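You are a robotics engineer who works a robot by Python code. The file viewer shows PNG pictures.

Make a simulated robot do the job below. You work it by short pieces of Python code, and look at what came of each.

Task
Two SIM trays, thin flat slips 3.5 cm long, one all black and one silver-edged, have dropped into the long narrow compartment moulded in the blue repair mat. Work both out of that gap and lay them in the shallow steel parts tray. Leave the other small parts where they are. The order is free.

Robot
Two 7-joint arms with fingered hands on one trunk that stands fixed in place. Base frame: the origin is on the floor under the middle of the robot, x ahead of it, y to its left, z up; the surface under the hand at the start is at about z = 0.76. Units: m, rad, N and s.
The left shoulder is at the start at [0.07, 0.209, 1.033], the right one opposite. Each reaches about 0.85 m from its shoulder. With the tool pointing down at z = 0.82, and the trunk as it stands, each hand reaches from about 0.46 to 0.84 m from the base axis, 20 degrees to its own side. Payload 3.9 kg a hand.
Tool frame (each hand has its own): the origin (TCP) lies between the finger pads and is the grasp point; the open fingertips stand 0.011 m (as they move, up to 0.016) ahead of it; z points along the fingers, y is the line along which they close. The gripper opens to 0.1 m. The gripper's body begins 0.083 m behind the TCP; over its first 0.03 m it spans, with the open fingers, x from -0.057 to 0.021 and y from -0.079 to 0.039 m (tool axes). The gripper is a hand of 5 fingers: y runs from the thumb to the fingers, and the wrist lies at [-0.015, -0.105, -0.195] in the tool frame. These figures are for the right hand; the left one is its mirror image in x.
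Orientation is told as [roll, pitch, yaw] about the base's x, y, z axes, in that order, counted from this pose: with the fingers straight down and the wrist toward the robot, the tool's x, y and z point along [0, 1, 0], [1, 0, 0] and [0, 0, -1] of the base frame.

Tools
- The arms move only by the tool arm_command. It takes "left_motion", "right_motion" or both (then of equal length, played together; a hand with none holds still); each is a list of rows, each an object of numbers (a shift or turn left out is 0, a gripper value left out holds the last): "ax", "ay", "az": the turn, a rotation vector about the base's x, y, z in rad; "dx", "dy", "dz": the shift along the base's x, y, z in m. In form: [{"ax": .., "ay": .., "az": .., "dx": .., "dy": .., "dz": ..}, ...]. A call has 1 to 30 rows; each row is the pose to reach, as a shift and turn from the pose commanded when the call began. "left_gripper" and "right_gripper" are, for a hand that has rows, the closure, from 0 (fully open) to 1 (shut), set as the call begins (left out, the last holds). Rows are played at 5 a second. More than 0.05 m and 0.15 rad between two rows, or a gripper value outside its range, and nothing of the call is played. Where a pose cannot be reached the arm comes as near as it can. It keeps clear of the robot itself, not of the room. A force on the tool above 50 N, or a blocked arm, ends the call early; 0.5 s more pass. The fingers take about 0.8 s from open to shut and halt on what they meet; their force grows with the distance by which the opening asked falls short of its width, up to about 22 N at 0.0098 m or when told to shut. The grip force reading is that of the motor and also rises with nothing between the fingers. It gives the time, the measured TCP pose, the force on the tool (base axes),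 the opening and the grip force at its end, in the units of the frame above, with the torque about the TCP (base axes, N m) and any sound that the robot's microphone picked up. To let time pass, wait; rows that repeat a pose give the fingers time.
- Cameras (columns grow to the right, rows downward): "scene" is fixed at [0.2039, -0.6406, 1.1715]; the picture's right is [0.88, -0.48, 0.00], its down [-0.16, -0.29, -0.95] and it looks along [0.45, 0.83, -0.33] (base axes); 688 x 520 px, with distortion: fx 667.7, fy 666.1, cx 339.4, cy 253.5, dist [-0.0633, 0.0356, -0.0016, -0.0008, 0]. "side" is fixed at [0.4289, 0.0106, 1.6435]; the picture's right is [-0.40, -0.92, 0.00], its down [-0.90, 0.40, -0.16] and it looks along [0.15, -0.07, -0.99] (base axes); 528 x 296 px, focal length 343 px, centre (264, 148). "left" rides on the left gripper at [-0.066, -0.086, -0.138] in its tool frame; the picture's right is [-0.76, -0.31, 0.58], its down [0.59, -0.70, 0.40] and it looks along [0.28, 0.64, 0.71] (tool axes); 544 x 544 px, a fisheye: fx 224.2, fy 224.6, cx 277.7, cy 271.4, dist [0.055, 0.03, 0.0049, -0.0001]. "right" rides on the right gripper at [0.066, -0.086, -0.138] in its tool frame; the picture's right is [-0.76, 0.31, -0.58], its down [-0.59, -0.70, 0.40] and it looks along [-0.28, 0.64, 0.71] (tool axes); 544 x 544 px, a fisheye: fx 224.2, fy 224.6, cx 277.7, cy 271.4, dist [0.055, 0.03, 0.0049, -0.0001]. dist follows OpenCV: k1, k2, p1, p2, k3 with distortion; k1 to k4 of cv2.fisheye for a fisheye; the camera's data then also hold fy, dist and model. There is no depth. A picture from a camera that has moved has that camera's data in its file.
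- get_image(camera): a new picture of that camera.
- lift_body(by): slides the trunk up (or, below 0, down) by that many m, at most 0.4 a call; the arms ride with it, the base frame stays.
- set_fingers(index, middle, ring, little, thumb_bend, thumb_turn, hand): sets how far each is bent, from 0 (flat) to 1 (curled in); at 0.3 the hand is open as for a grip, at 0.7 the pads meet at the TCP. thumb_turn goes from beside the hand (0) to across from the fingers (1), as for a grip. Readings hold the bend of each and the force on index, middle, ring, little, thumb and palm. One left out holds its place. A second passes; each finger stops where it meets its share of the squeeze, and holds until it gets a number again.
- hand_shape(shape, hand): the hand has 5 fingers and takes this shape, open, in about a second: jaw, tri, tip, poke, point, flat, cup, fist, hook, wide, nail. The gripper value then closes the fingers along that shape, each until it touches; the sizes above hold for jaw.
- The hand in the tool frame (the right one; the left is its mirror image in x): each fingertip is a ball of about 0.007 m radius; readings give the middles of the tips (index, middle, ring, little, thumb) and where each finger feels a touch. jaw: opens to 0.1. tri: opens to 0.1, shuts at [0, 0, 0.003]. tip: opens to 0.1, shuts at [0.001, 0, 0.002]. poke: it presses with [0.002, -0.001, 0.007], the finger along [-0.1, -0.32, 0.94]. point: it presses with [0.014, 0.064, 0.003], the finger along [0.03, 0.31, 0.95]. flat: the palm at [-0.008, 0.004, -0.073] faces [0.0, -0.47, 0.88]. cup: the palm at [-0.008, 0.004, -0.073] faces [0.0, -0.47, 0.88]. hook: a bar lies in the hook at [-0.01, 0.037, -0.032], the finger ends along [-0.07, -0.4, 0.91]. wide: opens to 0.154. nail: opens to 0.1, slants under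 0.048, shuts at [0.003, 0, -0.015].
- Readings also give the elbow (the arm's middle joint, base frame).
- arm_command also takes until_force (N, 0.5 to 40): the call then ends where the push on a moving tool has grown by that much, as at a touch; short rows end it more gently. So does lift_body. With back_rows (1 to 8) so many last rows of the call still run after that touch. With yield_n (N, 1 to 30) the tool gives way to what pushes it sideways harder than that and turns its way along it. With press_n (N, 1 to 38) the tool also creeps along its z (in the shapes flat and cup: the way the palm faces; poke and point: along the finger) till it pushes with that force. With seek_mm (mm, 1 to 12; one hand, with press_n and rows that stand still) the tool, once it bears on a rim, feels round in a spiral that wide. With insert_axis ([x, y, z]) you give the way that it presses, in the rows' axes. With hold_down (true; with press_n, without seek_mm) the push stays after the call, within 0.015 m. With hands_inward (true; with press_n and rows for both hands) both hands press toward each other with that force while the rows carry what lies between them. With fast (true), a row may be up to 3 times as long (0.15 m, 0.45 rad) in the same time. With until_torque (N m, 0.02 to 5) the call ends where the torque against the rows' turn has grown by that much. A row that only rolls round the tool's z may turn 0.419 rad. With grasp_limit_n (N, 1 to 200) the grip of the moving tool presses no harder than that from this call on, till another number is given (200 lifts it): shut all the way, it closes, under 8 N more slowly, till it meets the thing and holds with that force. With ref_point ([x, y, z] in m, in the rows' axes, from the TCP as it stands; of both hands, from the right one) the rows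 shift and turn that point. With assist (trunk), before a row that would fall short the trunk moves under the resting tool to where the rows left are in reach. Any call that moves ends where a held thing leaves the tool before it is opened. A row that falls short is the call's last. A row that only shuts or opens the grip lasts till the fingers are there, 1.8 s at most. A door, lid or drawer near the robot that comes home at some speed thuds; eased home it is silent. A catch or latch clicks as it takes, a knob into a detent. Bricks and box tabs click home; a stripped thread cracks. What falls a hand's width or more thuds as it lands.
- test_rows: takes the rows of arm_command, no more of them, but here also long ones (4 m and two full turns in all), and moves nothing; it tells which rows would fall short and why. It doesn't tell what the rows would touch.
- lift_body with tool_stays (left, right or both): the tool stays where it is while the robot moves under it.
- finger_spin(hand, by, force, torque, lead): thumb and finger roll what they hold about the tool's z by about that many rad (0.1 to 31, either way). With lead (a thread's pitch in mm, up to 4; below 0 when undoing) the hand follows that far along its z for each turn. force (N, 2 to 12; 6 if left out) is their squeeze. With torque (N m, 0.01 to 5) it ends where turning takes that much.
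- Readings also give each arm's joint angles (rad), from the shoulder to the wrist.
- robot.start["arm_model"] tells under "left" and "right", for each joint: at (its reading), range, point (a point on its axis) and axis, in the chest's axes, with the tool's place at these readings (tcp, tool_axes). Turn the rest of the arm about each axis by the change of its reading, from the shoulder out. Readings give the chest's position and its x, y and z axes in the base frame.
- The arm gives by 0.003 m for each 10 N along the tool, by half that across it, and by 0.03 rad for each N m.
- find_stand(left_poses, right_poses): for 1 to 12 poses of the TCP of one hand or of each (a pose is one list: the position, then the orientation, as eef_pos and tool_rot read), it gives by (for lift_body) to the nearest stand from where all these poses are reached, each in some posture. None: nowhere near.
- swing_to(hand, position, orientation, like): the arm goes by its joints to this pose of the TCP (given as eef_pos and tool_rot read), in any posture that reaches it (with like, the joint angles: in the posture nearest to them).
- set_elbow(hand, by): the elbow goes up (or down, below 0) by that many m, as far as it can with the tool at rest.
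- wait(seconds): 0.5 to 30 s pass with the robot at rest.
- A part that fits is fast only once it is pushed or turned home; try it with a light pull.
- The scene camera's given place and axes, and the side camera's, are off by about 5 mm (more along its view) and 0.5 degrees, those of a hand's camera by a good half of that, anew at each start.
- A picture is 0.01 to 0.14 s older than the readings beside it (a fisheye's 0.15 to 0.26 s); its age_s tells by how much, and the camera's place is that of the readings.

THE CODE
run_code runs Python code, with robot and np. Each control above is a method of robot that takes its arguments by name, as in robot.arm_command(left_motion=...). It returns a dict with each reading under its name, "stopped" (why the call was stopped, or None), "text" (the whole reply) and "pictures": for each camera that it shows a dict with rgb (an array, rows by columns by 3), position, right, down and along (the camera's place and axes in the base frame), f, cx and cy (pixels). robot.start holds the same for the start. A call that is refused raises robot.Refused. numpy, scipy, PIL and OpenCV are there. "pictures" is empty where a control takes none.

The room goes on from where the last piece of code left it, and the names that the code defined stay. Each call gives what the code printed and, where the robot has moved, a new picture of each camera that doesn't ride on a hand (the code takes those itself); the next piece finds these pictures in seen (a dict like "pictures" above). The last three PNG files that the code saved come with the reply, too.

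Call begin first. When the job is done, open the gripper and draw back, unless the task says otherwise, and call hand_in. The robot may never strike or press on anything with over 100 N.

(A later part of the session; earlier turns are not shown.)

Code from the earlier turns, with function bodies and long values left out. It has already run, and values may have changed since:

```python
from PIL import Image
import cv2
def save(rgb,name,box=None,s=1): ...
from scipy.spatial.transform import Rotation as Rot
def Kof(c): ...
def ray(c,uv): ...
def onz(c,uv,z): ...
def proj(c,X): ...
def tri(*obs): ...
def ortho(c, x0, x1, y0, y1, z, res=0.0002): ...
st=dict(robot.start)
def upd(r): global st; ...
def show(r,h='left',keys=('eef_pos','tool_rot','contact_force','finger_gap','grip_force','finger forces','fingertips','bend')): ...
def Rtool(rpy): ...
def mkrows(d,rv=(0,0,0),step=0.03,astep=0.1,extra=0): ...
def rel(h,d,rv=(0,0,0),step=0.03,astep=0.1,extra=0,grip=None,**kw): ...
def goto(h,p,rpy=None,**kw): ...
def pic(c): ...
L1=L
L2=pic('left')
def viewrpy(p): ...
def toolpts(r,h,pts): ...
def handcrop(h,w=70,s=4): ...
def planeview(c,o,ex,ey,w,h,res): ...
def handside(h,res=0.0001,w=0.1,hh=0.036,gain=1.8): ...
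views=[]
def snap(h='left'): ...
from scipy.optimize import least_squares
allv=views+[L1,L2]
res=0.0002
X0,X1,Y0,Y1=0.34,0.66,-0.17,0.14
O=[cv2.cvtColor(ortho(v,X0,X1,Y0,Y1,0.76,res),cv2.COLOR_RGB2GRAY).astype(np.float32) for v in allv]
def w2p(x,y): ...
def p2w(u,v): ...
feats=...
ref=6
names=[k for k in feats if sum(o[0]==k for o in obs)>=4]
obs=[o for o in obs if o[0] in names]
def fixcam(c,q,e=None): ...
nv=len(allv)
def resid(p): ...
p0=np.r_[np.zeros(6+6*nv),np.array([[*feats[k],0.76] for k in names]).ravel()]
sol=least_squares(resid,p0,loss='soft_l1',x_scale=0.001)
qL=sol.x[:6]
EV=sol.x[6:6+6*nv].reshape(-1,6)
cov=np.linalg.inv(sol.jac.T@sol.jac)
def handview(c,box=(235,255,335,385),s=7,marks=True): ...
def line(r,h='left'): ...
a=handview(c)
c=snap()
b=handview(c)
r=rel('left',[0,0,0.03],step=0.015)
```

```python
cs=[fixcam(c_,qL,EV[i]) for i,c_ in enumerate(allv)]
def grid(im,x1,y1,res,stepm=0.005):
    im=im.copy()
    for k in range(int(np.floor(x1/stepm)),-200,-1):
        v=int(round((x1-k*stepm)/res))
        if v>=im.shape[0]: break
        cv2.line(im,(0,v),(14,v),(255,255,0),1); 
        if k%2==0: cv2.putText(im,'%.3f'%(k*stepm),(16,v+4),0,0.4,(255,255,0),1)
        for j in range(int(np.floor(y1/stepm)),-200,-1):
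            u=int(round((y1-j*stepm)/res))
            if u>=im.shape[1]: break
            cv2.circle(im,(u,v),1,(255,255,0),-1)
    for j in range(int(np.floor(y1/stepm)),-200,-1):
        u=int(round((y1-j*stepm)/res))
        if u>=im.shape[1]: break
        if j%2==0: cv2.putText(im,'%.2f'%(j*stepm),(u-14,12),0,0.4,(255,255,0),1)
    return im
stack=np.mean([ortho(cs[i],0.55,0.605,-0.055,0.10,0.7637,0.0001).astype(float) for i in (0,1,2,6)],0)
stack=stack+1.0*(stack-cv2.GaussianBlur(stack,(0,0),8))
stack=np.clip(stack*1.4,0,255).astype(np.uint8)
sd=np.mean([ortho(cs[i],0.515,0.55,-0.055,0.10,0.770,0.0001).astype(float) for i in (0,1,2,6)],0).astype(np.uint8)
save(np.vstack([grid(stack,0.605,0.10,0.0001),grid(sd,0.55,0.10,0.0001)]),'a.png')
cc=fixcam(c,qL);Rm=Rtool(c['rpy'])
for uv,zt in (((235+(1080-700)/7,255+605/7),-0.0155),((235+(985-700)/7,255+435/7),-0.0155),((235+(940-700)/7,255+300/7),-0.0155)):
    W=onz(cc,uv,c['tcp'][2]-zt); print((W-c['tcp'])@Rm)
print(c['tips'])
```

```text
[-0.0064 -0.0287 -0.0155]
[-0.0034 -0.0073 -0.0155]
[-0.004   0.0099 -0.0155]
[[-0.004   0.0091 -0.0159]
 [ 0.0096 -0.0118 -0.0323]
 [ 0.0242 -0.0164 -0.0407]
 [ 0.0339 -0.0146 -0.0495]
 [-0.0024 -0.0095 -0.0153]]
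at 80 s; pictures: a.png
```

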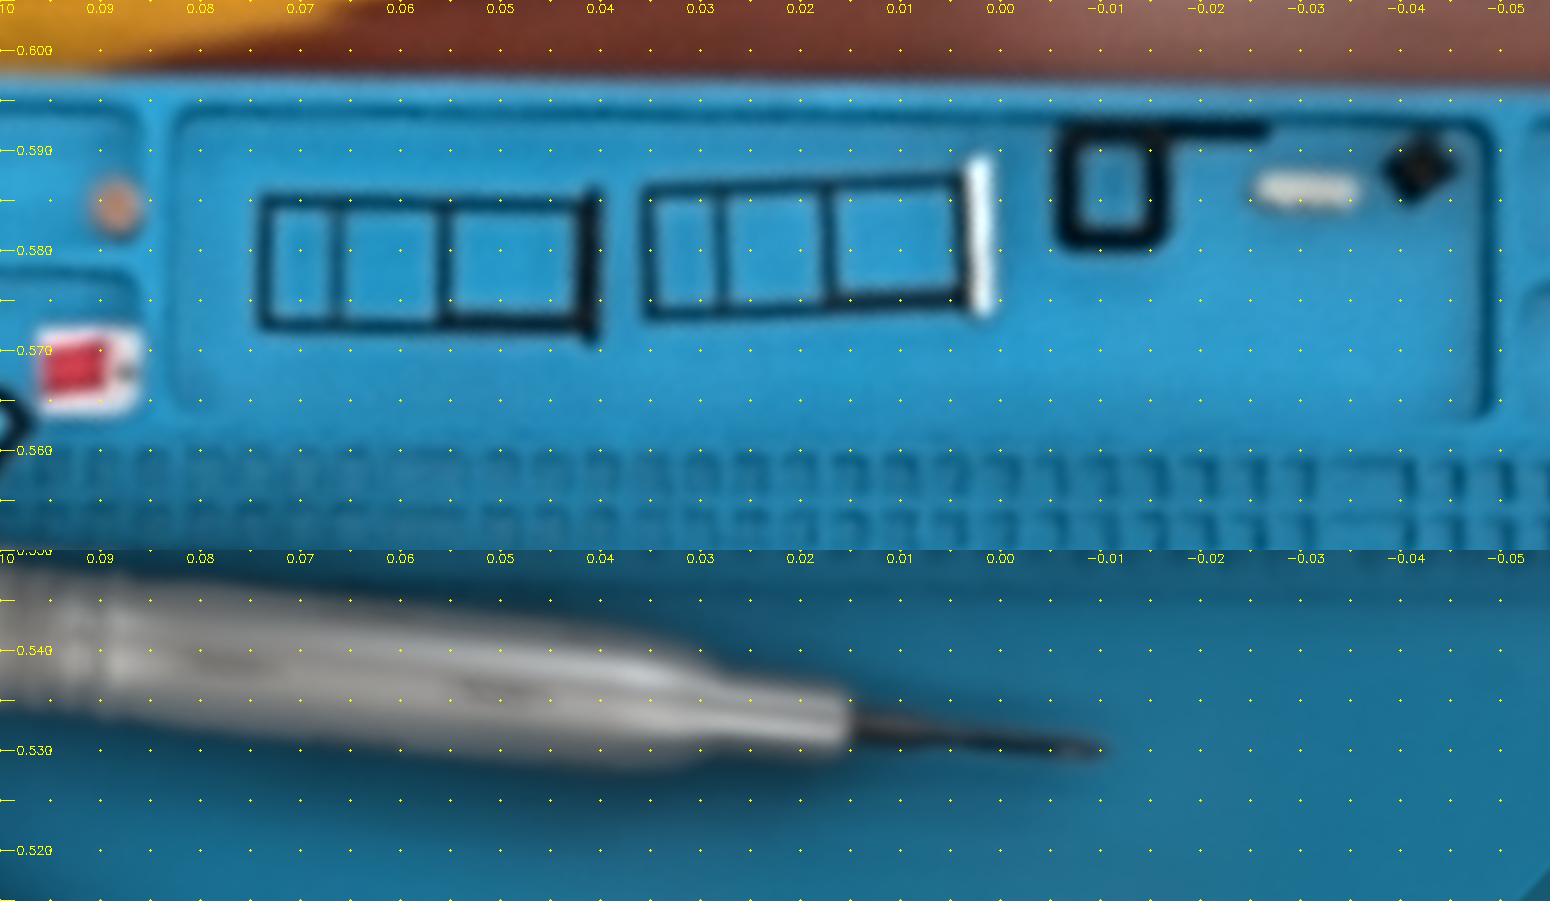

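```python
MAP=np.mean([ortho(cs[i],0.50,0.62,-0.08,0.12,0.7637,0.0002).astype(np.float32) for i in (0,1,2,6)],0)
def locate(c,box=(0.572,0.598,-0.052,-0.003),m=30):
    cc=fixcam(c,qL); o=ortho(cc,0.50,0.62,-0.08,0.12,0.7637,0.0002).astype(np.float32)
    v0,v1=int((0.62-box[1])/0.0002),int((0.62-box[0])/0.0002);u0,u1=int((0.12-box[3])/0.0002),int((0.12-box[2])/0.0002)
    g=lambda a:(lambda b:b-cv2.GaussianBlur(b,(0,0),15))(cv2.cvtColor(a,cv2.COLOR_RGB2GRAY))
    M=cv2.matchTemplate(g(o)[v0-m:v1+m,u0-m:u1+m],g(MAP)[v0:v1,u0:u1],cv2.TM_CCOEFF_NORMED)
    _,mx,_,loc=cv2.minMaxLoc(M)
    return np.array([-(loc[1]-m)*0.0002,-(loc[0]-m)*0.0002,0]),mx   # apparent minus map
def plan(c,x0=0.52,x1=0.61,y0=-0.055,y1=0.07,res=0.00012,nails=None):
    off,mx=locate(c); cc=fixcam(c,qL,np.r_[-off,0,0,0]); tcp=c['tcp']-off
    im=np.clip(ortho(cc,x0,x1,y0,y1,0.7637,res)*1.4,0,255).astype(np.uint8); im=grid(im,x1,y1,res)
    W=tcp+c['tips'][[0,4]]@Rtool(c['rpy']).T
    for w in W: cv2.circle(im,(int((y1-w[1])/res),int((x1-w[0])/res)),4,(255,0,0),-1)
    print('off',off,'match %.2f'%mx,'tcp(map)',tcp,'idx',W[0],'th',W[1])
    return im,tcp
YAW=0.21
PC=np.array([-0.0045,0.001,0])   # pinch middle in the tool frame
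def tcp_for(xy,z,rpy): 
    p=np.array([xy[0],xy[1],z]); o=Rtool(rpy)@PC; return p-np.array([o[0],o[1],0])
r=rel('left',[0,0,0.015],grip=0.86,extra=2)
r=goto('left',tcp_for((0.581,0.014),0.80,[0,0,YAW]),[0,0,YAW],grip=0.905)
r=goto('left',tcp_for((0.581,0.014),0.768,[0,0,YAW]),[0,0,YAW],step=0.01,extra=1); line(r); print(r['left_tool_rot'],tcp_for((0.581,0.014),0.768,[0,0,YAW]))
c=snap(); im,tcp=plan(c); save(im,'a.png')
save(pic('scene')['rgb'],'b.png',(260,290,410,410),7)
```

```text
tcp [0.5777 0.0174 0.7691] F [0.1, -0.1, -0.5] ff [0.0, 0.0, 0.1] gap 0.0093 gf 0.0 idx [-0.0039  0.0114 -0.0156] th [-0.0021 -0.0124 -0.0154] touch None 
[0.0, -0.001, 0.208] [0.5791 0.0182 0.768 ]
off [0.0006 0.0002 0.    ] match 0.92 tcp(map) [0.5771 0.0172 0.7692] idx [0.589  0.0157 0.7848] th [0.5654 0.0126 0.7846]
at 84 s; pictures: scene, side, a.png, b.png
```

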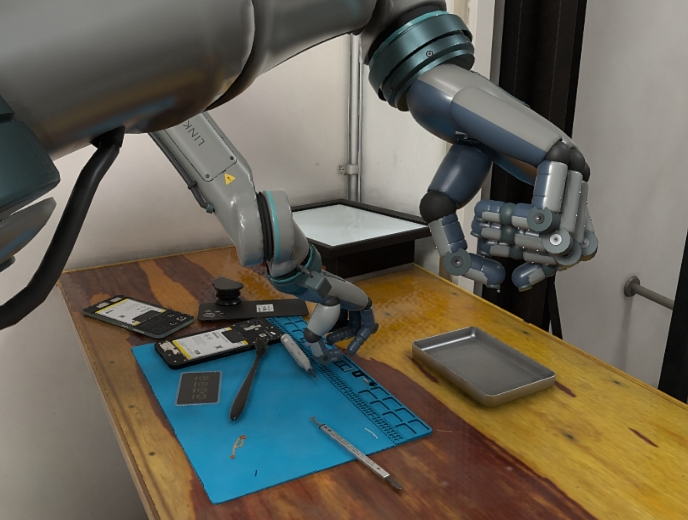

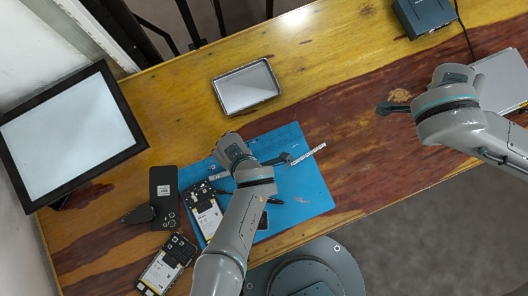

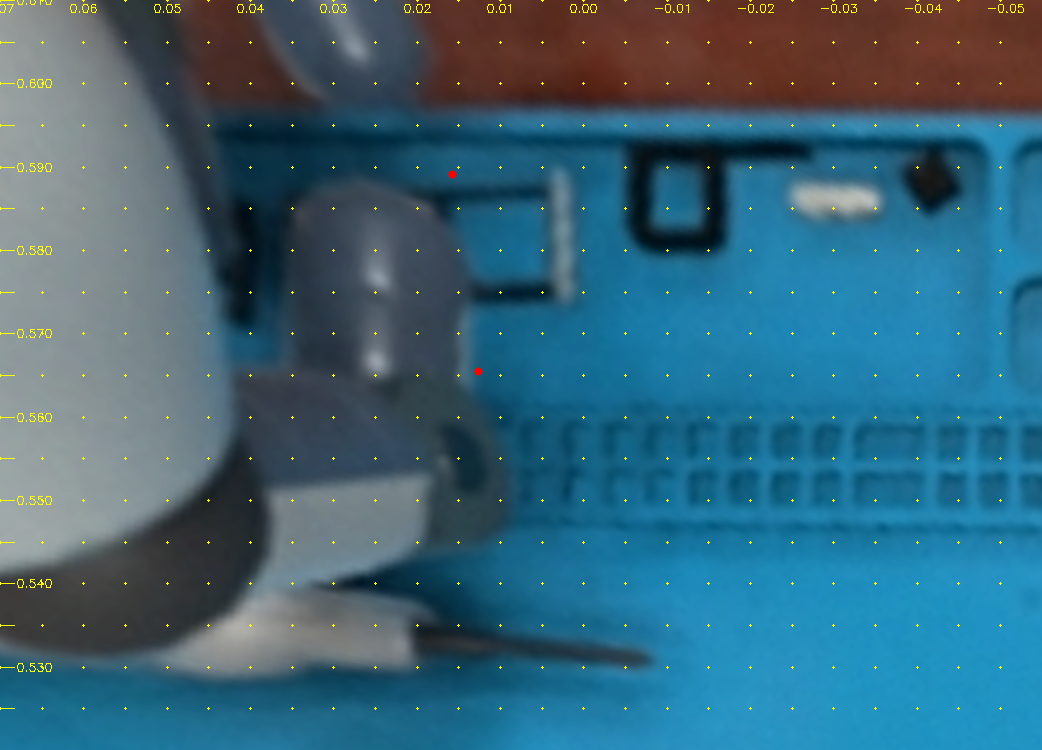

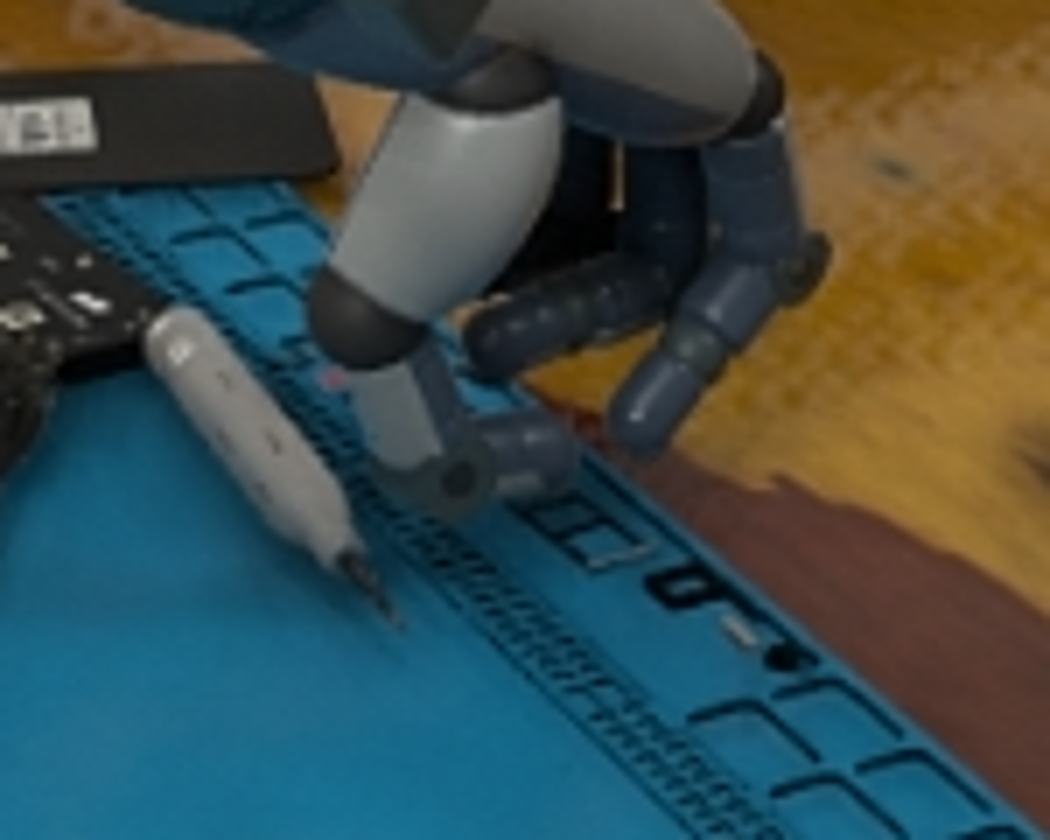

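```python
r=rel('left',[0.0015,0.0005,-0.007],step=0.004,extra=1)
c=snap(); im,tcp=plan(c); line(st)
d=np.array([0.5786,0.0178,0])-tcp; d[2]=0; print(d)
r=rel('left',d+[0,0,-0.002],extra=1)
for i in range(12):
    r=rel('left',[0,0,-0.0007],extra=2); line(r)
    if sum(r['left_finger forces'])>2.5 or r['left_mean force'][2]>2.5: break
c=snap(); im,tcp=plan(c); save(im,'a.png')
save(pic('scene')['rgb'],'b.png',(260,290,410,410),7)
```

```text
off [ 0.0002 -0.0004  0.    ] match 0.91 tcp(map) [0.5797 0.0181 0.7619] idx [0.5916 0.0166 0.7775] th [0.568  0.0135 0.7773]
tcp [0.5799 0.0177 0.7619] F [0.19, -0.19, -0.13] ff [0.1, 0.1, 0.0] gap 0.0093 gf 0.0 idx [-0.0039  0.0114 -0.0156] th [-0.0021 -0.0124 -0.0154] touch None 
[-0.0011 -0.0003  0.    ]
tcp [0.5791 0.0174 0.7586] F [-0.04, -0.3, -0.32] ff [0.0, 0.0, 0.1] gap 0.0093 gf 0.0 idx [-0.0039  0.0114 -0.0156] th [-0.0021 -0.0124 -0.0154] touch None 
tcp [0.5794 0.0181 0.7595] F [-0.41, 0.39, -0.07] ff [0.0, 0.1, 0.0] gap 0.0093 gf 0.1 idx [-0.0039  0.0114 -0.0156] th [-0.0021 -0.0124 -0.0154] touch None 
tcp [0.5793 0.018  0.7595] F [0.06, 0.27, -0.49] ff [0.1, 0.1, 0.1] gap 0.0093 gf 0.1 idx [-0.0039  0.0114 -0.0156] th [-0.0021 -0.0124 -0.0154] touch None 
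tcp [0.5795 0.0182 0.7583] F [0.16, 0.23, -0.3] ff [0.1, 0.1, 0.0] gap 0.0093 gf 0.1 idx [-0.0039  0.0114 -0.0156] th [-0.0021 -0.0124 -0.0154] touch None 
tcp [0.5795 0.0181 0.7578] F [-0.22, 0.13, 1.18] ff [0.7, 0.1, 0.1] gap 0.0094 gf 0.2 idx [-0.0039  0.0114 -0.0156] th [-0.0021 -0.0124 -0.0154] touch [[-0.007, 0.0119, -0.0083], None, None, None, None] 
tcp [0.5799 0.0164 0.7566] F [0.04, -0.11, 1.55] ff [2.1, 0.0, 0.0] gap 0.0099 gf 0.1 idx [-0.0039  0.0114 -0.0156] th [-0.0021 -0.0124 -0.0154] touch [[-0.0075, 0.013, -0.0081], None, None, None, None] 
tcp [0.5801 0.0164 0.7569] F [0.25, 0.37, 4.01] ff [4.1, 0.1, 0.1] gap 0.0091 gf 0.1 idx [-0.0039  0.0114 -0.0156] th [-0.0021 -0.0124 -0.0154] touch [[-0.0071, 0.0128, -0.0075], None, None, None, None] 
off [0.0016 0.     0.    ] match 0.90 tcp(map) [0.5785 0.0164 0.757 ] idx [0.5904 0.0149 0.7726] th [0.5667 0.0118 0.7724]
at 92 s; pictures: scene, side, a.png, b.png
```

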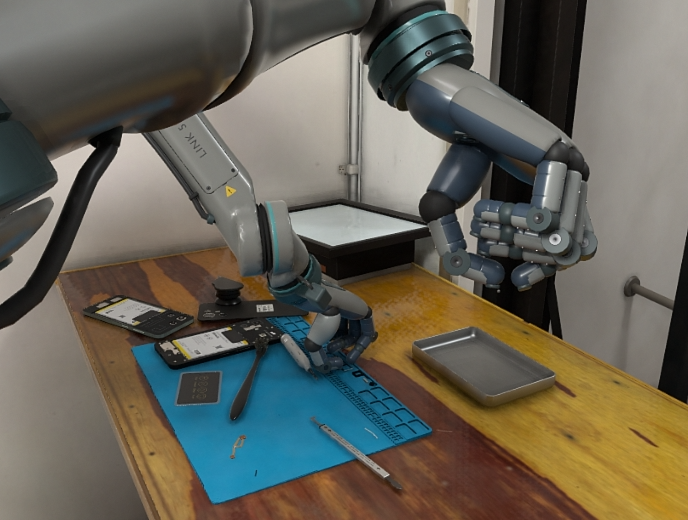

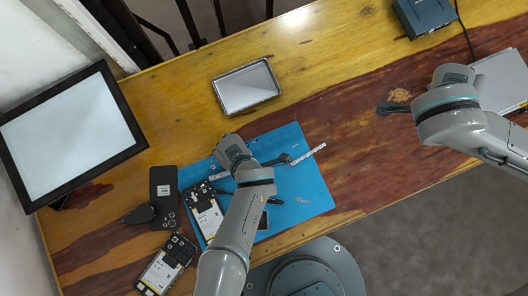

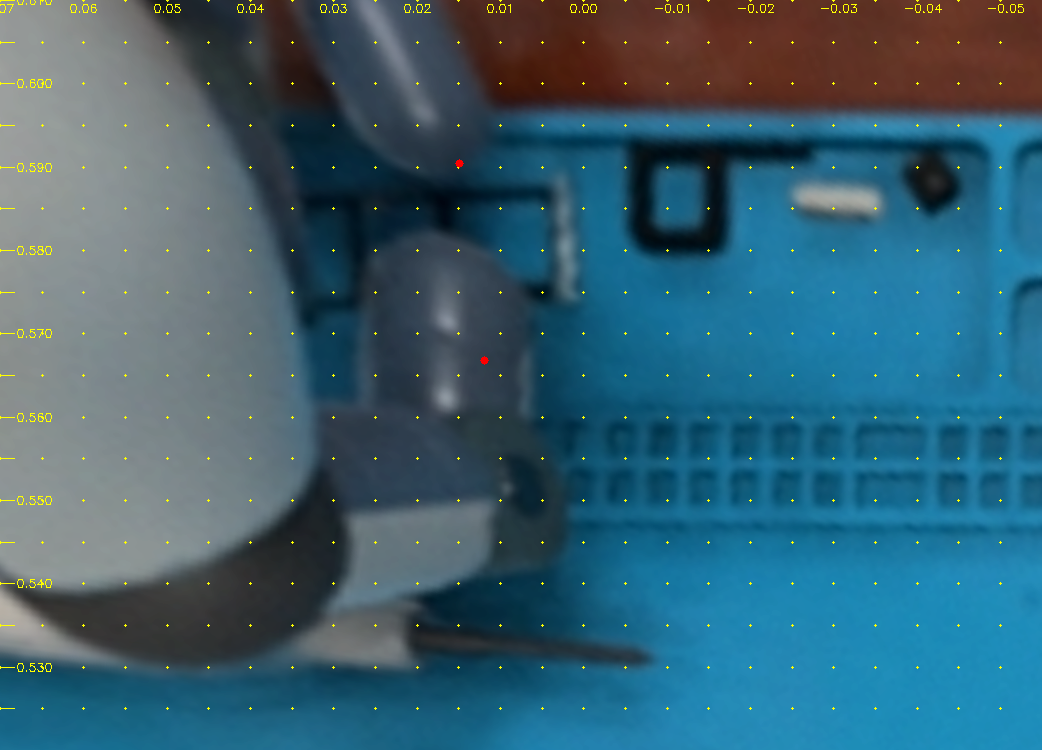

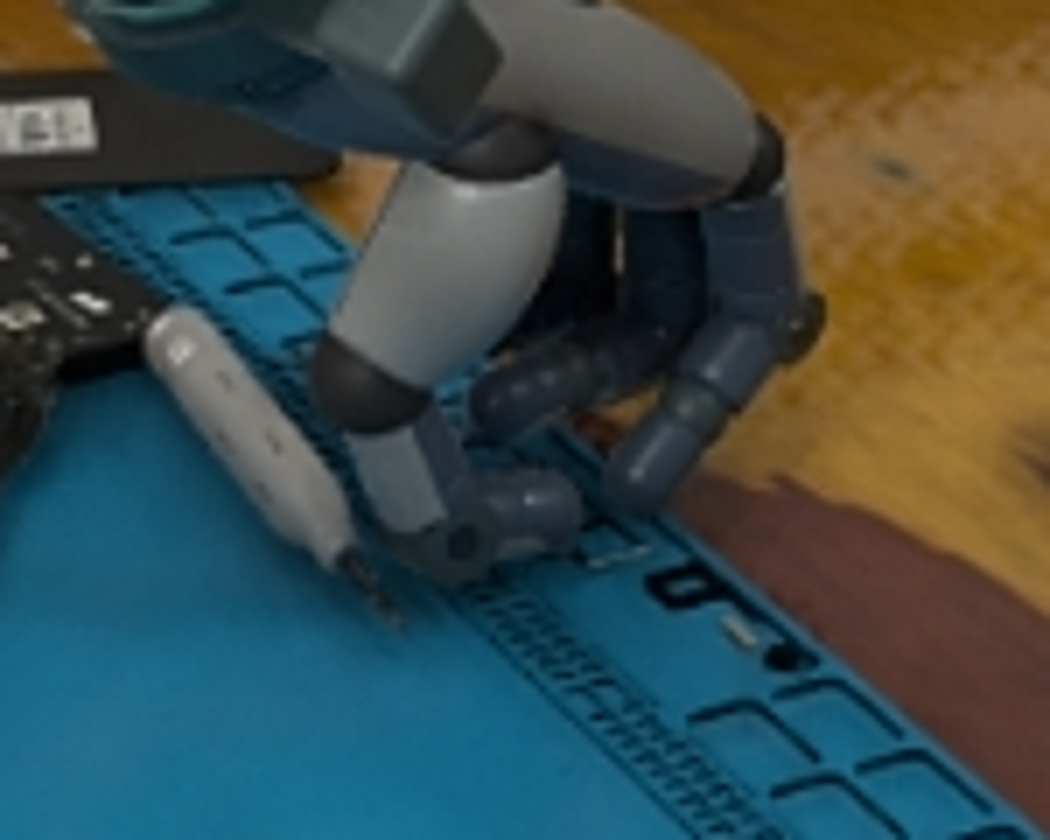

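```python
r=rel('left',[-0.0013,0,0],step=0.0005,extra=4,press_n=3.5); line(r)
r=rel('left',[0,0,0],extra=3); line(r)
c=snap(); im,tcp=plan(c); save(im,'a.png')
```

```text
tcp [0.5764 0.0174 0.7575] F [0.38, -0.35, 3.35] ff [3.7, 0.1, 0.5] gap 0.0095 gf 0.0 idx [-0.0029  0.013  -0.0161] th [-0.0021 -0.0123 -0.0157] touch [[-0.0059, 0.0151, -0.0071], None, None, None, [-0.0012, -0.0157, -0.0079]] 
tcp [0.5765 0.0174 0.7576] F [0.06, -0.03, 4.2] ff [2.8, 0.0, 1.3] gap 0.0096 gf 0.0 idx [-0.0029  0.013  -0.0161] th [-0.002  -0.0113 -0.0149] touch [[-0.0056, 0.0148, -0.0089], None, None, None, [-0.002, -0.0157, -0.0084]] 
off [-0.001   0.0002  0.    ] match 0.89 tcp(map) [0.5776 0.0172 0.7577] idx [0.5896 0.0168 0.7719] th [0.5669 0.0129 0.7726]
at 95 s; pictures: scene, side, a.png
```

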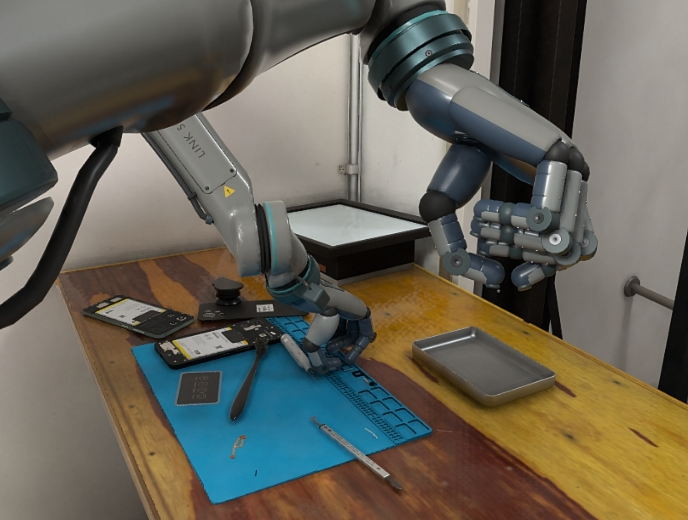

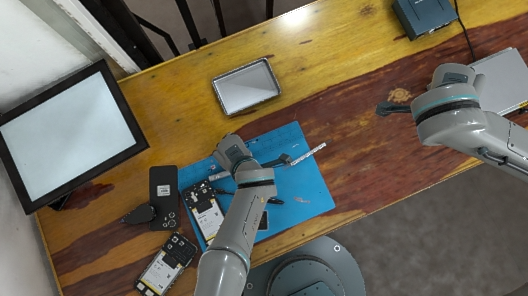

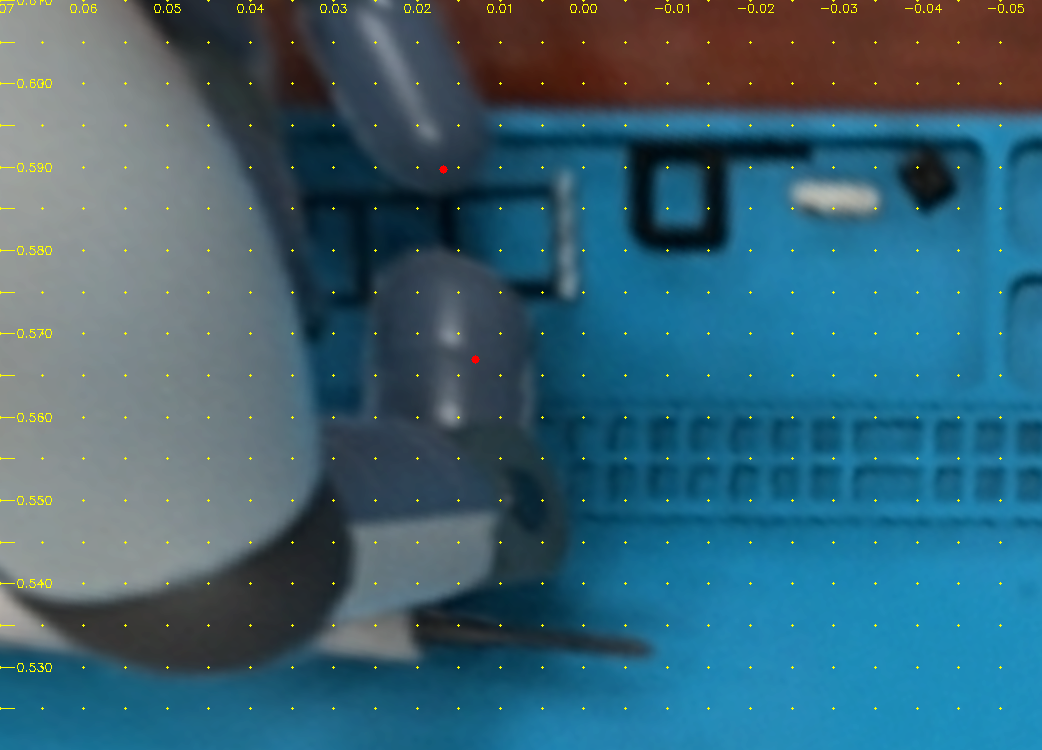

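```python
r=rel('left',[0,0,0],extra=4,grip=0.938,press_n=4,grasp_limit_n=5); line(r)
r=rel('left',[0,0,0],extra=4,press_n=4); line(r)
c=snap(); im,tcp=plan(c); save(im,'a.png'); line(st)
```

```text
tcp [0.5769 0.0179 0.757 ] F [-0.5, 0.19, 2.35] ff [0.3, 0.1, 1.7] gap 0.0063 gf 0.0 idx [-0.004   0.0107 -0.0148] th [-0.0039 -0.0098 -0.016 ] touch [[-0.0076, 0.0153, -0.0091], None, None, None, [-0.0026, -0.0149, -0.0095]] stopped in row 3 (left hand): the held thing left the tool; the commanded pose is now the measured one
tcp [0.5781 0.0171 0.7548] F [1.93, 0.38, 4.17] ff [0.4, 0.0, 4.3] gap 0.0087 gf 0.0 idx [-0.004   0.0107 -0.0148] th [-0.001  -0.0111 -0.0163] touch [None, None, None, None, [-0.0018, -0.0159, -0.0089]] 
off [0.0004 0.0004 0.    ] match 0.91 tcp(map) [0.5776 0.0168 0.7545] idx [0.5888 0.0152 0.771 ] th [0.5671 0.012  0.7713]
tcp [0.578  0.0172 0.7545] F [1.59, -0.12, 4.28] ff [1.0, 0.1, 2.6] gap 0.0093 gf 0.2 idx [-0.0039  0.0107 -0.0165] th [-0.0026 -0.0113 -0.0168] touch [[-0.0073, 0.014, -0.0085], None, None, None, [-0.0024, -0.0158, -0.0093]]
at 98 s; pictures: scene, side, a.png
```

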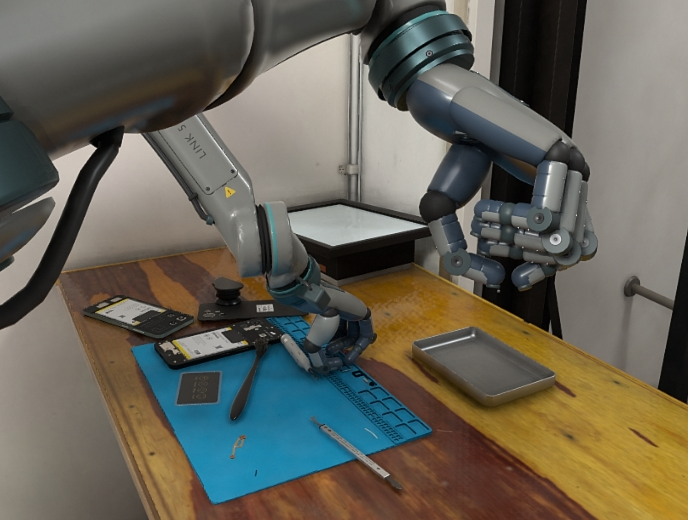

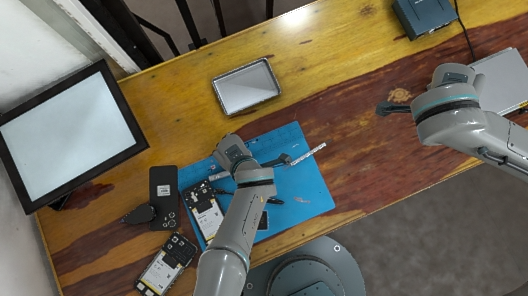

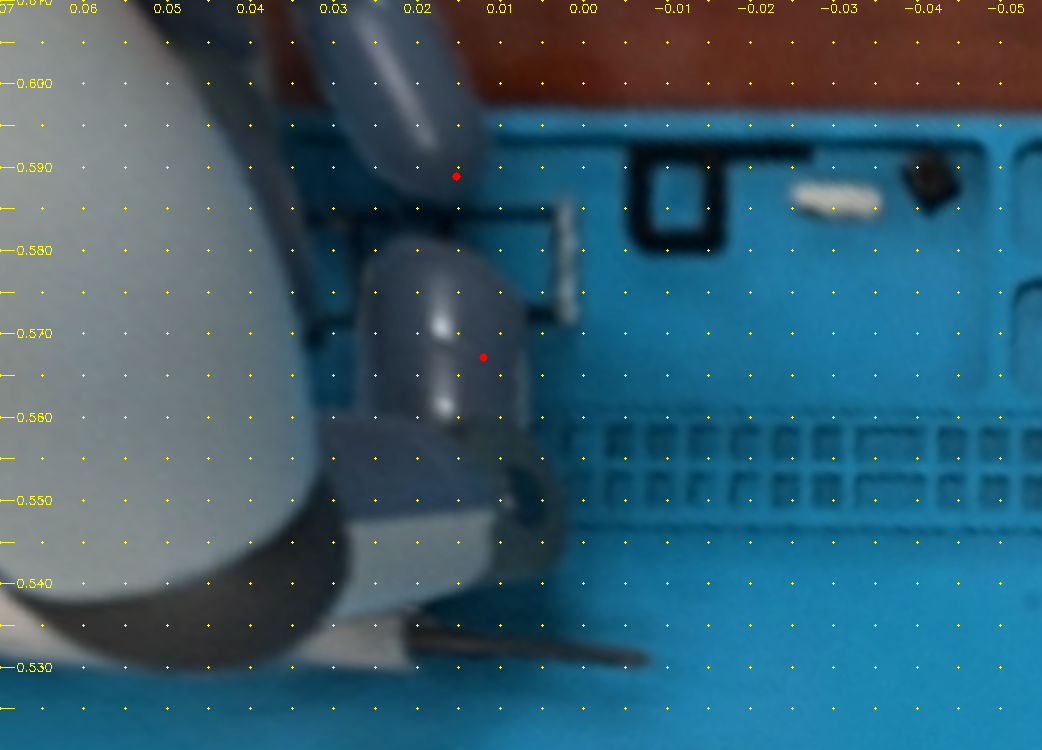

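```python
r=rel('left',[0,0,0],extra=5,grip=1.0,press_n=3,grasp_limit_n=5); line(r)
c=snap(); im,tcp=plan(c); save(im,'a.png'); line(st)
```

```text
tcp [0.5777 0.0178 0.7562] F [-0.01, 0.28, 0.36] ff [0.0, 0.0, 0.6] gap 0.0063 gf 0.0 idx [-0.0045  0.0104 -0.015 ] th [-0.0034 -0.0111 -0.015 ] touch [None, None, None, None, [-0.001, -0.0151, -0.0085]] 
off [0.001  0.0002 0.    ] match 0.91 tcp(map) [0.5767 0.0176 0.7562] idx [0.5878 0.0153 0.7712] th [0.5665 0.012  0.7712]
tcp [0.5777 0.0178 0.7562] F [-0.16, 0.33, 0.55] ff [0.0, 0.0, 0.5] gap 0.0064 gf 0.0 idx [-0.0045  0.0104 -0.015 ] th [-0.0034 -0.0111 -0.015 ] touch [None, None, None, None, [-0.0022, -0.0162, -0.007]]
at 105 s; pictures: scene, side, a.png
```

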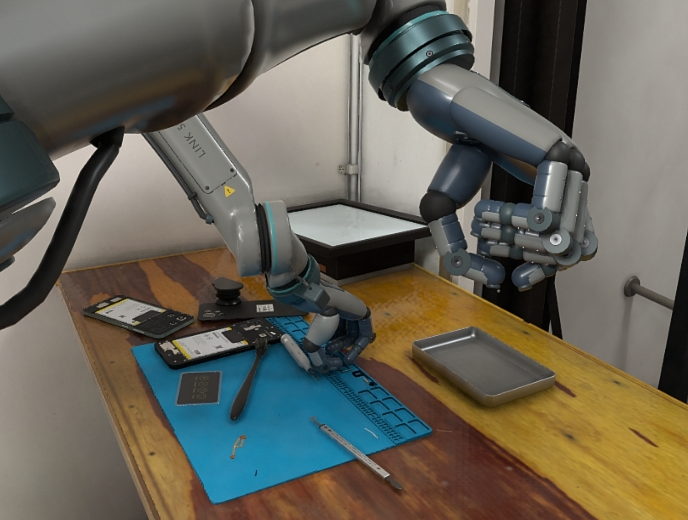

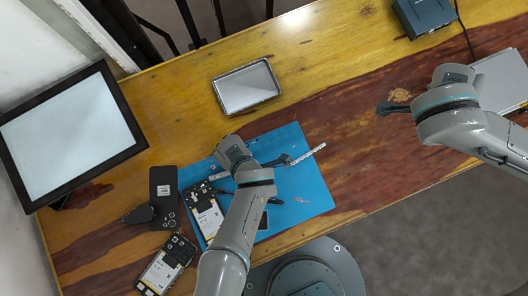

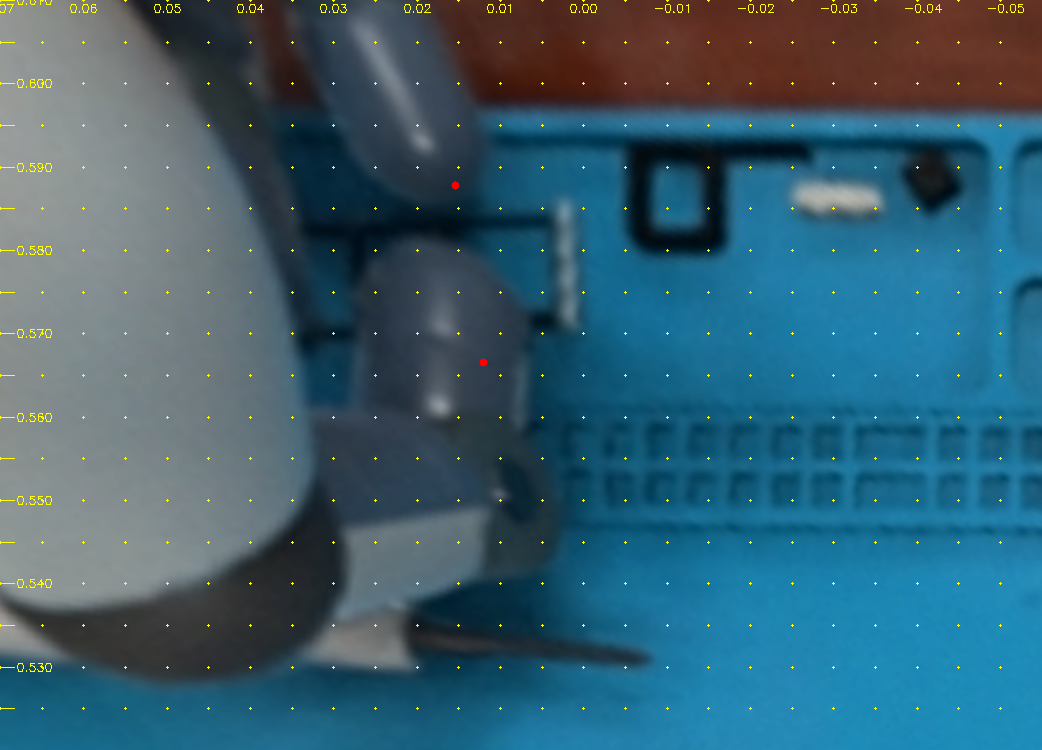

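```python
print(r['text'])
```

```text
time: 104.3
left_eef_pos: [0.5777, 0.0178, 0.7562]
left_tool_rot: [-0.001, -0.001, 0.207]
left_contact_force: [-0.4, 0.1, 0.8]
left_mean force: [-0.01, 0.28, 0.36]
left_moment: [0.02, 0.03, -0.01]
left_finger_gap: 0.0063
left_grip_force: 0.0
left_shape: nail
left_bend: [0.76, 0.91, 0.93, 0.95, 0.48, 1.0]
left_finger forces: [0.0, 0.0, 0.0, 0.0, 0.6, 0.0]
left_fingertips: [[-0.0045, 0.0104, -0.015], [0.0087, -0.0116, -0.033], [0.0235, -0.0158, -0.0408], [0.0334, -0.0161, -0.0477], [-0.0034, -0.0111, -0.015]]
left_touch: [-, -, -, -, [-0.001, -0.0151, -0.0085]]
left_joint angles: [2.318, -0.161, 0.443, 1.717, -1.403, -0.632, 2.117]
left_elbow: [0.2965, 0.1504, 1.2036]
right_eef_pos: [0.4705, -0.3708, 1.0201]
right_tool_rot: [-0.379, 0.002, -0.777]
right_contact_force: [0.4, 0.7, 0.7]
right_mean force: [0.12, -0.22, 0.07]
right_moment: [-0.01, -0.01, -0.01]
right_finger_gap: 0.003
right_grip_force: 0.0
right_shape: nail
right_bend: [0.77, 0.91, 0.94, 0.96, 0.48, 1.0]
right_finger forces: [0.1, 0.0, 0.1, 0.0, 0.0, 0.1]
right_fingertips: [[0.0039, 0.0087, -0.0155], [-0.0088, -0.0123, -0.0325], [-0.0226, -0.0159, -0.0409], [-0.033, -0.0156, -0.049], [0.002, -0.009, -0.0145]]
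right_joint angles: [2.543, 1.101, 0.96, 1.923, -0.841, -2.501, 2.171]
right_elbow: [0.17, -0.4538, 1.1461]
left joints allow a turn about the tool's z of: [2.793, -0.524]
trunk travel left (down, up): [-0.674, 0.166]
chest position: [0.0004, 0.0008, 1.0323]
chest axes: [[1.0, 0.0, 0.0001], [0.0, 1.0, 0.0], [-0.0001, 0.0, 1.0]]
at 105 s; pictures: none, as the robot has not moved
```

```python
r=rel('left',[0.0003,0,-0.0006],extra=3); line(r)
r=rel('left',[0,0,0],extra=5,grip=1.0); line(r)
c=snap(); im,tcp=plan(c); save(im,'a.png'); line(st)
```

```text
tcp [0.5777 0.0179 0.7558] F [0.07, 0.01, 1.58] ff [0.1, 0.0, 1.5] gap 0.0065 gf 0.1 idx [-0.0045  0.0104 -0.015 ] th [-0.0034 -0.0111 -0.015 ] touch [None, None, None, None, [-0.0022, -0.0149, -0.0085]] 
tcp [0.5777 0.0179 0.7558] F [0.2, -0.15, 1.67] ff [0.1, 0.1, 1.9] gap 0.0065 gf 0.1 idx [-0.0045  0.0104 -0.015 ] th [-0.0034 -0.0111 -0.015 ] touch [None, None, None, None, [-0.002, -0.0148, -0.008]] 
off [0.001  0.0004 0.    ] match 0.91 tcp(map) [0.5767 0.0175 0.7558] idx [0.5878 0.0153 0.7708] th [0.5665 0.0119 0.7708]
tcp [0.5777 0.0179 0.7558] F [0.75, -0.26, 1.92] ff [0.0, 0.0, 1.8] gap 0.0065 gf 0.1 idx [-0.0045  0.0104 -0.015 ] th [-0.0034 -0.0111 -0.015 ] touch [None, None, None, None, [-0.0015, -0.0144, -0.0083]]
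at 110 s; pictures: scene, side, a.png
```

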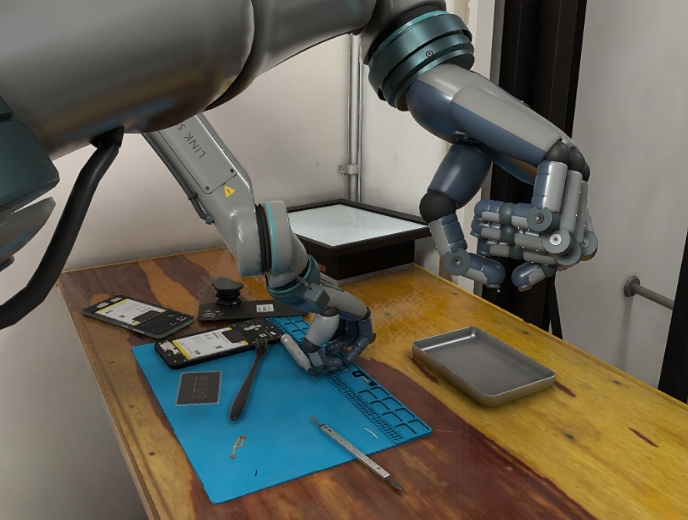

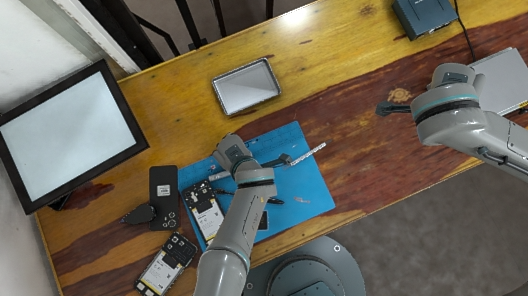

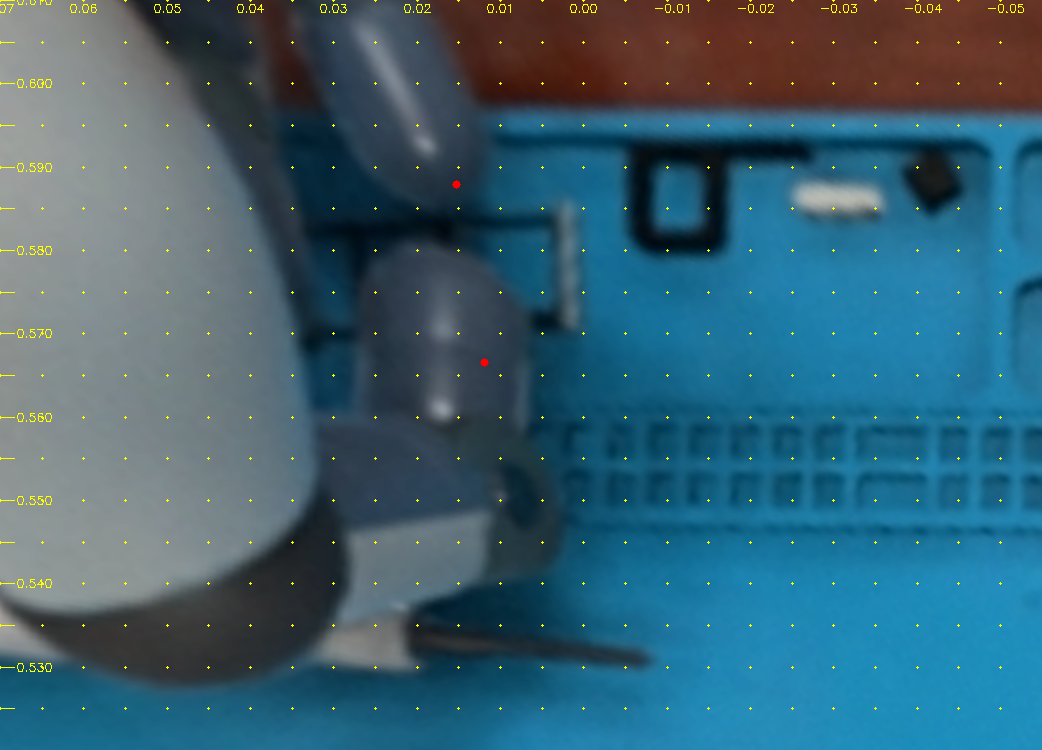

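```python
r=rel('left',[0.0015,0,0],step=0.0005,extra=3); line(r)
c=snap(); im1,tcp=plan(c,0.555,0.60,-0.02,0.045,0.0001)
for i in range(4):
    r=rel('left',[0,0,-0.0005],extra=3); line(r)
    if sum(r['left_finger forces'])>3: break
c=snap(); im2,tcp=plan(c,0.555,0.60,-0.02,0.045,0.0001); save(np.hstack([im1,im2]),'a.png'); line(st)
```

```text
tcp [0.5782 0.0176 0.7565] F [-0.38, -0.13, 0.87] ff [0.4, 0.0, 1.4] gap 0.0068 gf 0.0 idx [-0.0045  0.0104 -0.015 ] th [-0.0015 -0.0114 -0.0148] touch [None, None, None, None, [-0.0003, -0.0167, -0.0087]] 
off [0.0006 0.0008 0.    ] match 0.91 tcp(map) [0.5775 0.0168 0.7564] idx [0.5886 0.0145 0.7714] th [0.5666 0.013  0.7712]
tcp [0.5779 0.0178 0.7567] F [-0.33, 0.49, 3.21] ff [0.3, 0.0, 2.6] gap 0.0058 gf 0.0 idx [-0.0045  0.0104 -0.015 ] th [-0.0033 -0.0108 -0.0149] touch [None, None, None, None, [-0.0024, -0.0163, -0.0084]] 
off [0.0006 0.0008 0.    ] match 0.90 tcp(map) [0.5774 0.017  0.7567] idx [0.5885 0.0148 0.7717] th [0.5675 0.0116 0.7716]
tcp [0.578  0.0178 0.7567] F [-0.19, 0.01, 3.06] ff [0.2, 0.1, 2.8] gap 0.0058 gf 0.1 idx [-0.0045  0.0104 -0.015 ] th [-0.0033 -0.0108 -0.0149] touch [None, None, None, None, [-0.0009, -0.0153, -0.0079]]
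at 115 s; pictures: scene, side, a.png
```

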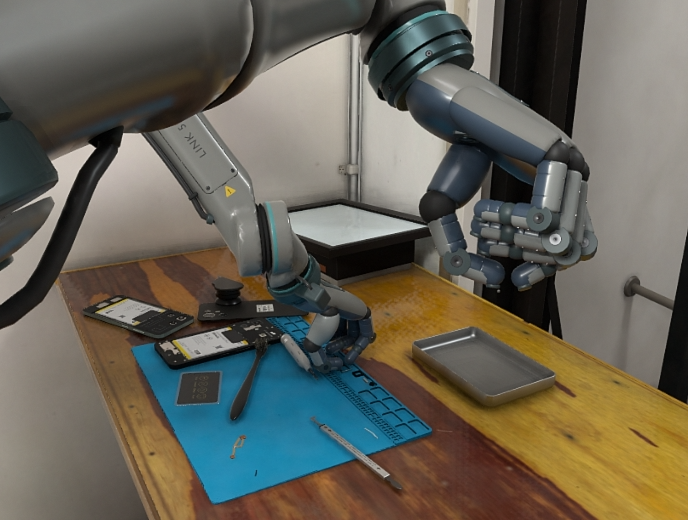

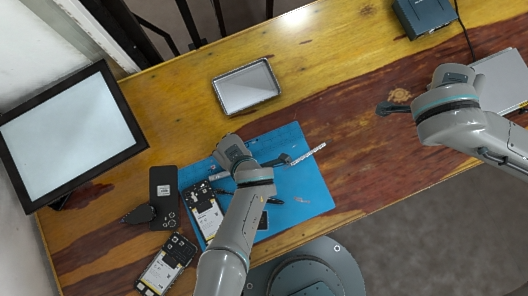

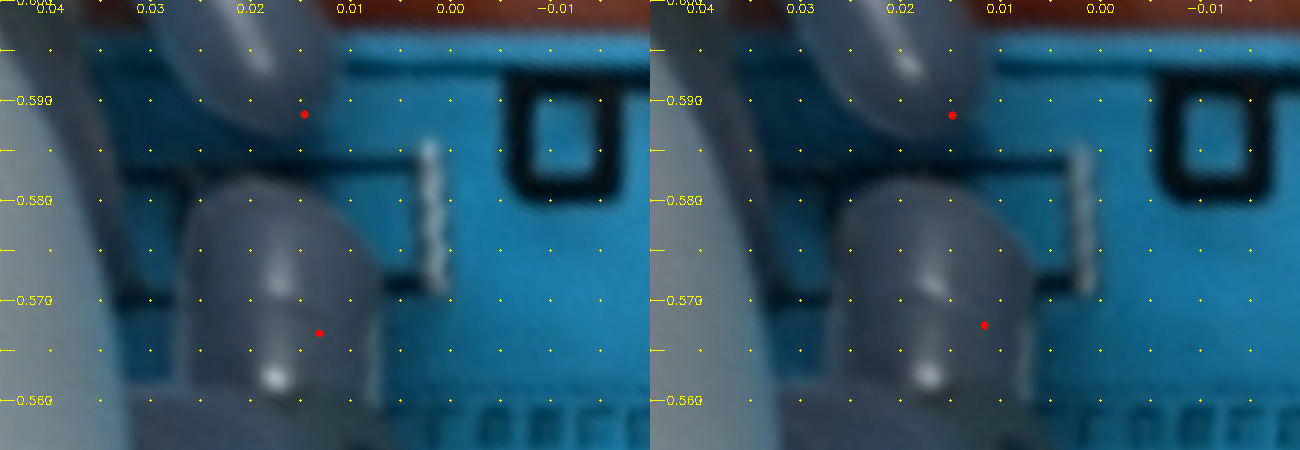

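```python
r=rel('left',[0,0,0],extra=6,grip=1.0,grasp_limit_n=10); line(r)
c=snap(); im2,tcp=plan(c,0.555,0.60,-0.02,0.045,0.0001); save(im2,'a.png'); line(st)
```

```text
tcp [0.5782 0.0179 0.7566] F [0.23, 0.08, 3.09] ff [0.3, 0.1, 2.6] gap 0.0069 gf 0.0 idx [-0.0045  0.0104 -0.015 ] th [-0.0033 -0.0108 -0.0149] touch [[-0.0064, 0.0136, -0.0085], None, None, None, [-0.0016, -0.0171, -0.0076]] 
off [0.0006 0.0008 0.    ] match 0.90 tcp(map) [0.5775 0.0171 0.7566] idx [0.5886 0.0149 0.7716] th [0.5676 0.0117 0.7715]
tcp [0.5781 0.0179 0.7566] F [-0.13, 0.32, 2.87] ff [0.5, 0.1, 2.6] gap 0.0071 gf 0.0 idx [-0.0045  0.0104 -0.015 ] th [-0.0033 -0.0108 -0.0149] touch [[-0.0066, 0.0142, -0.0081], None, None, None, [-0.002, -0.0165, -0.0075]]
at 117 s; pictures: scene, side, a.png
```

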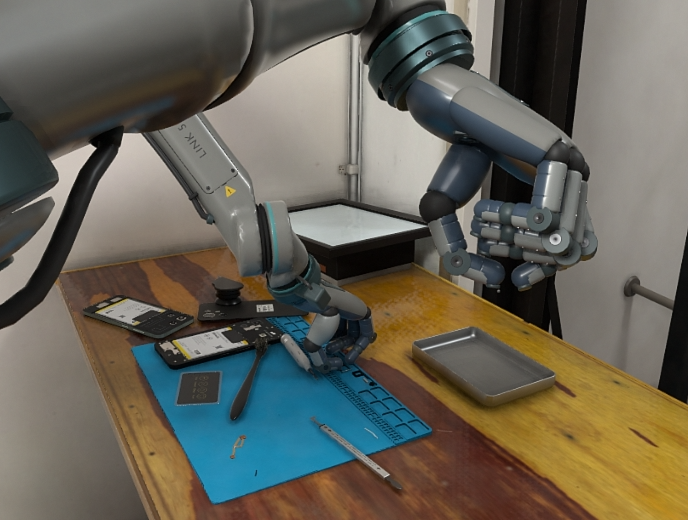

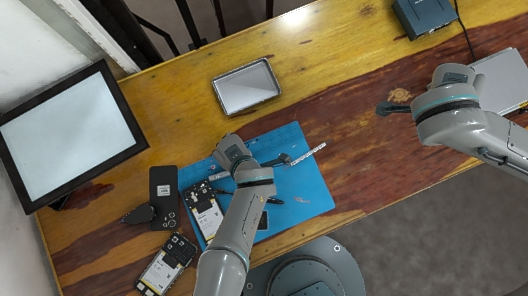

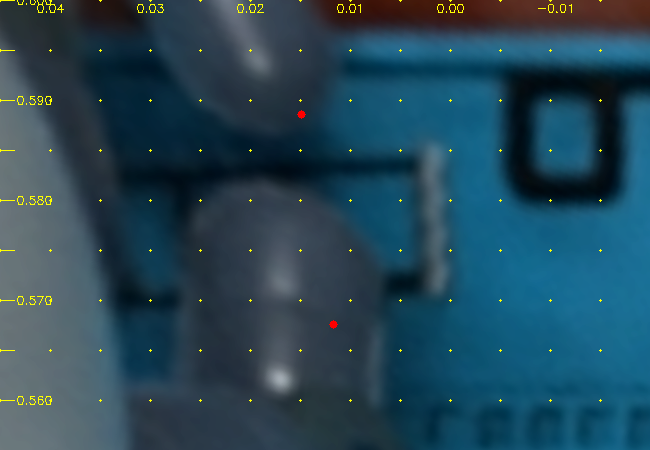

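```python
r=rel('left',[0,0,0],extra=6,grip=0.968,grasp_limit_n=200); line(r)
c=snap(); im2,tcp=plan(c,0.555,0.60,-0.02,0.045,0.0001); save(im2,'a.png'); line(st)
```

```text
tcp [0.5781 0.0177 0.7565] F [0.13, 0.09, 2.71] ff [0.3, 0.1, 2.4] gap 0.0071 gf 0.0 idx [-0.0045  0.0104 -0.015 ] th [-0.0033 -0.0108 -0.0149] touch [[-0.0069, 0.0145, -0.0098], None, None, None, [-0.002, -0.0164, -0.0089]] 
off [0.0006 0.0008 0.    ] match 0.91 tcp(map) [0.5775 0.0168 0.7565] idx [0.5886 0.0146 0.7715] th [0.5676 0.0114 0.7714]
tcp [0.5781 0.0176 0.7565] F [0.8, 0.44, 2.5] ff [0.3, 0.0, 2.5] gap 0.0071 gf 0.2 idx [-0.0045  0.0104 -0.015 ] th [-0.0033 -0.0108 -0.0149] touch [None, None, None, None, [-0.002, -0.017, -0.0089]]
at 124 s; pictures: scene, side, a.png
```

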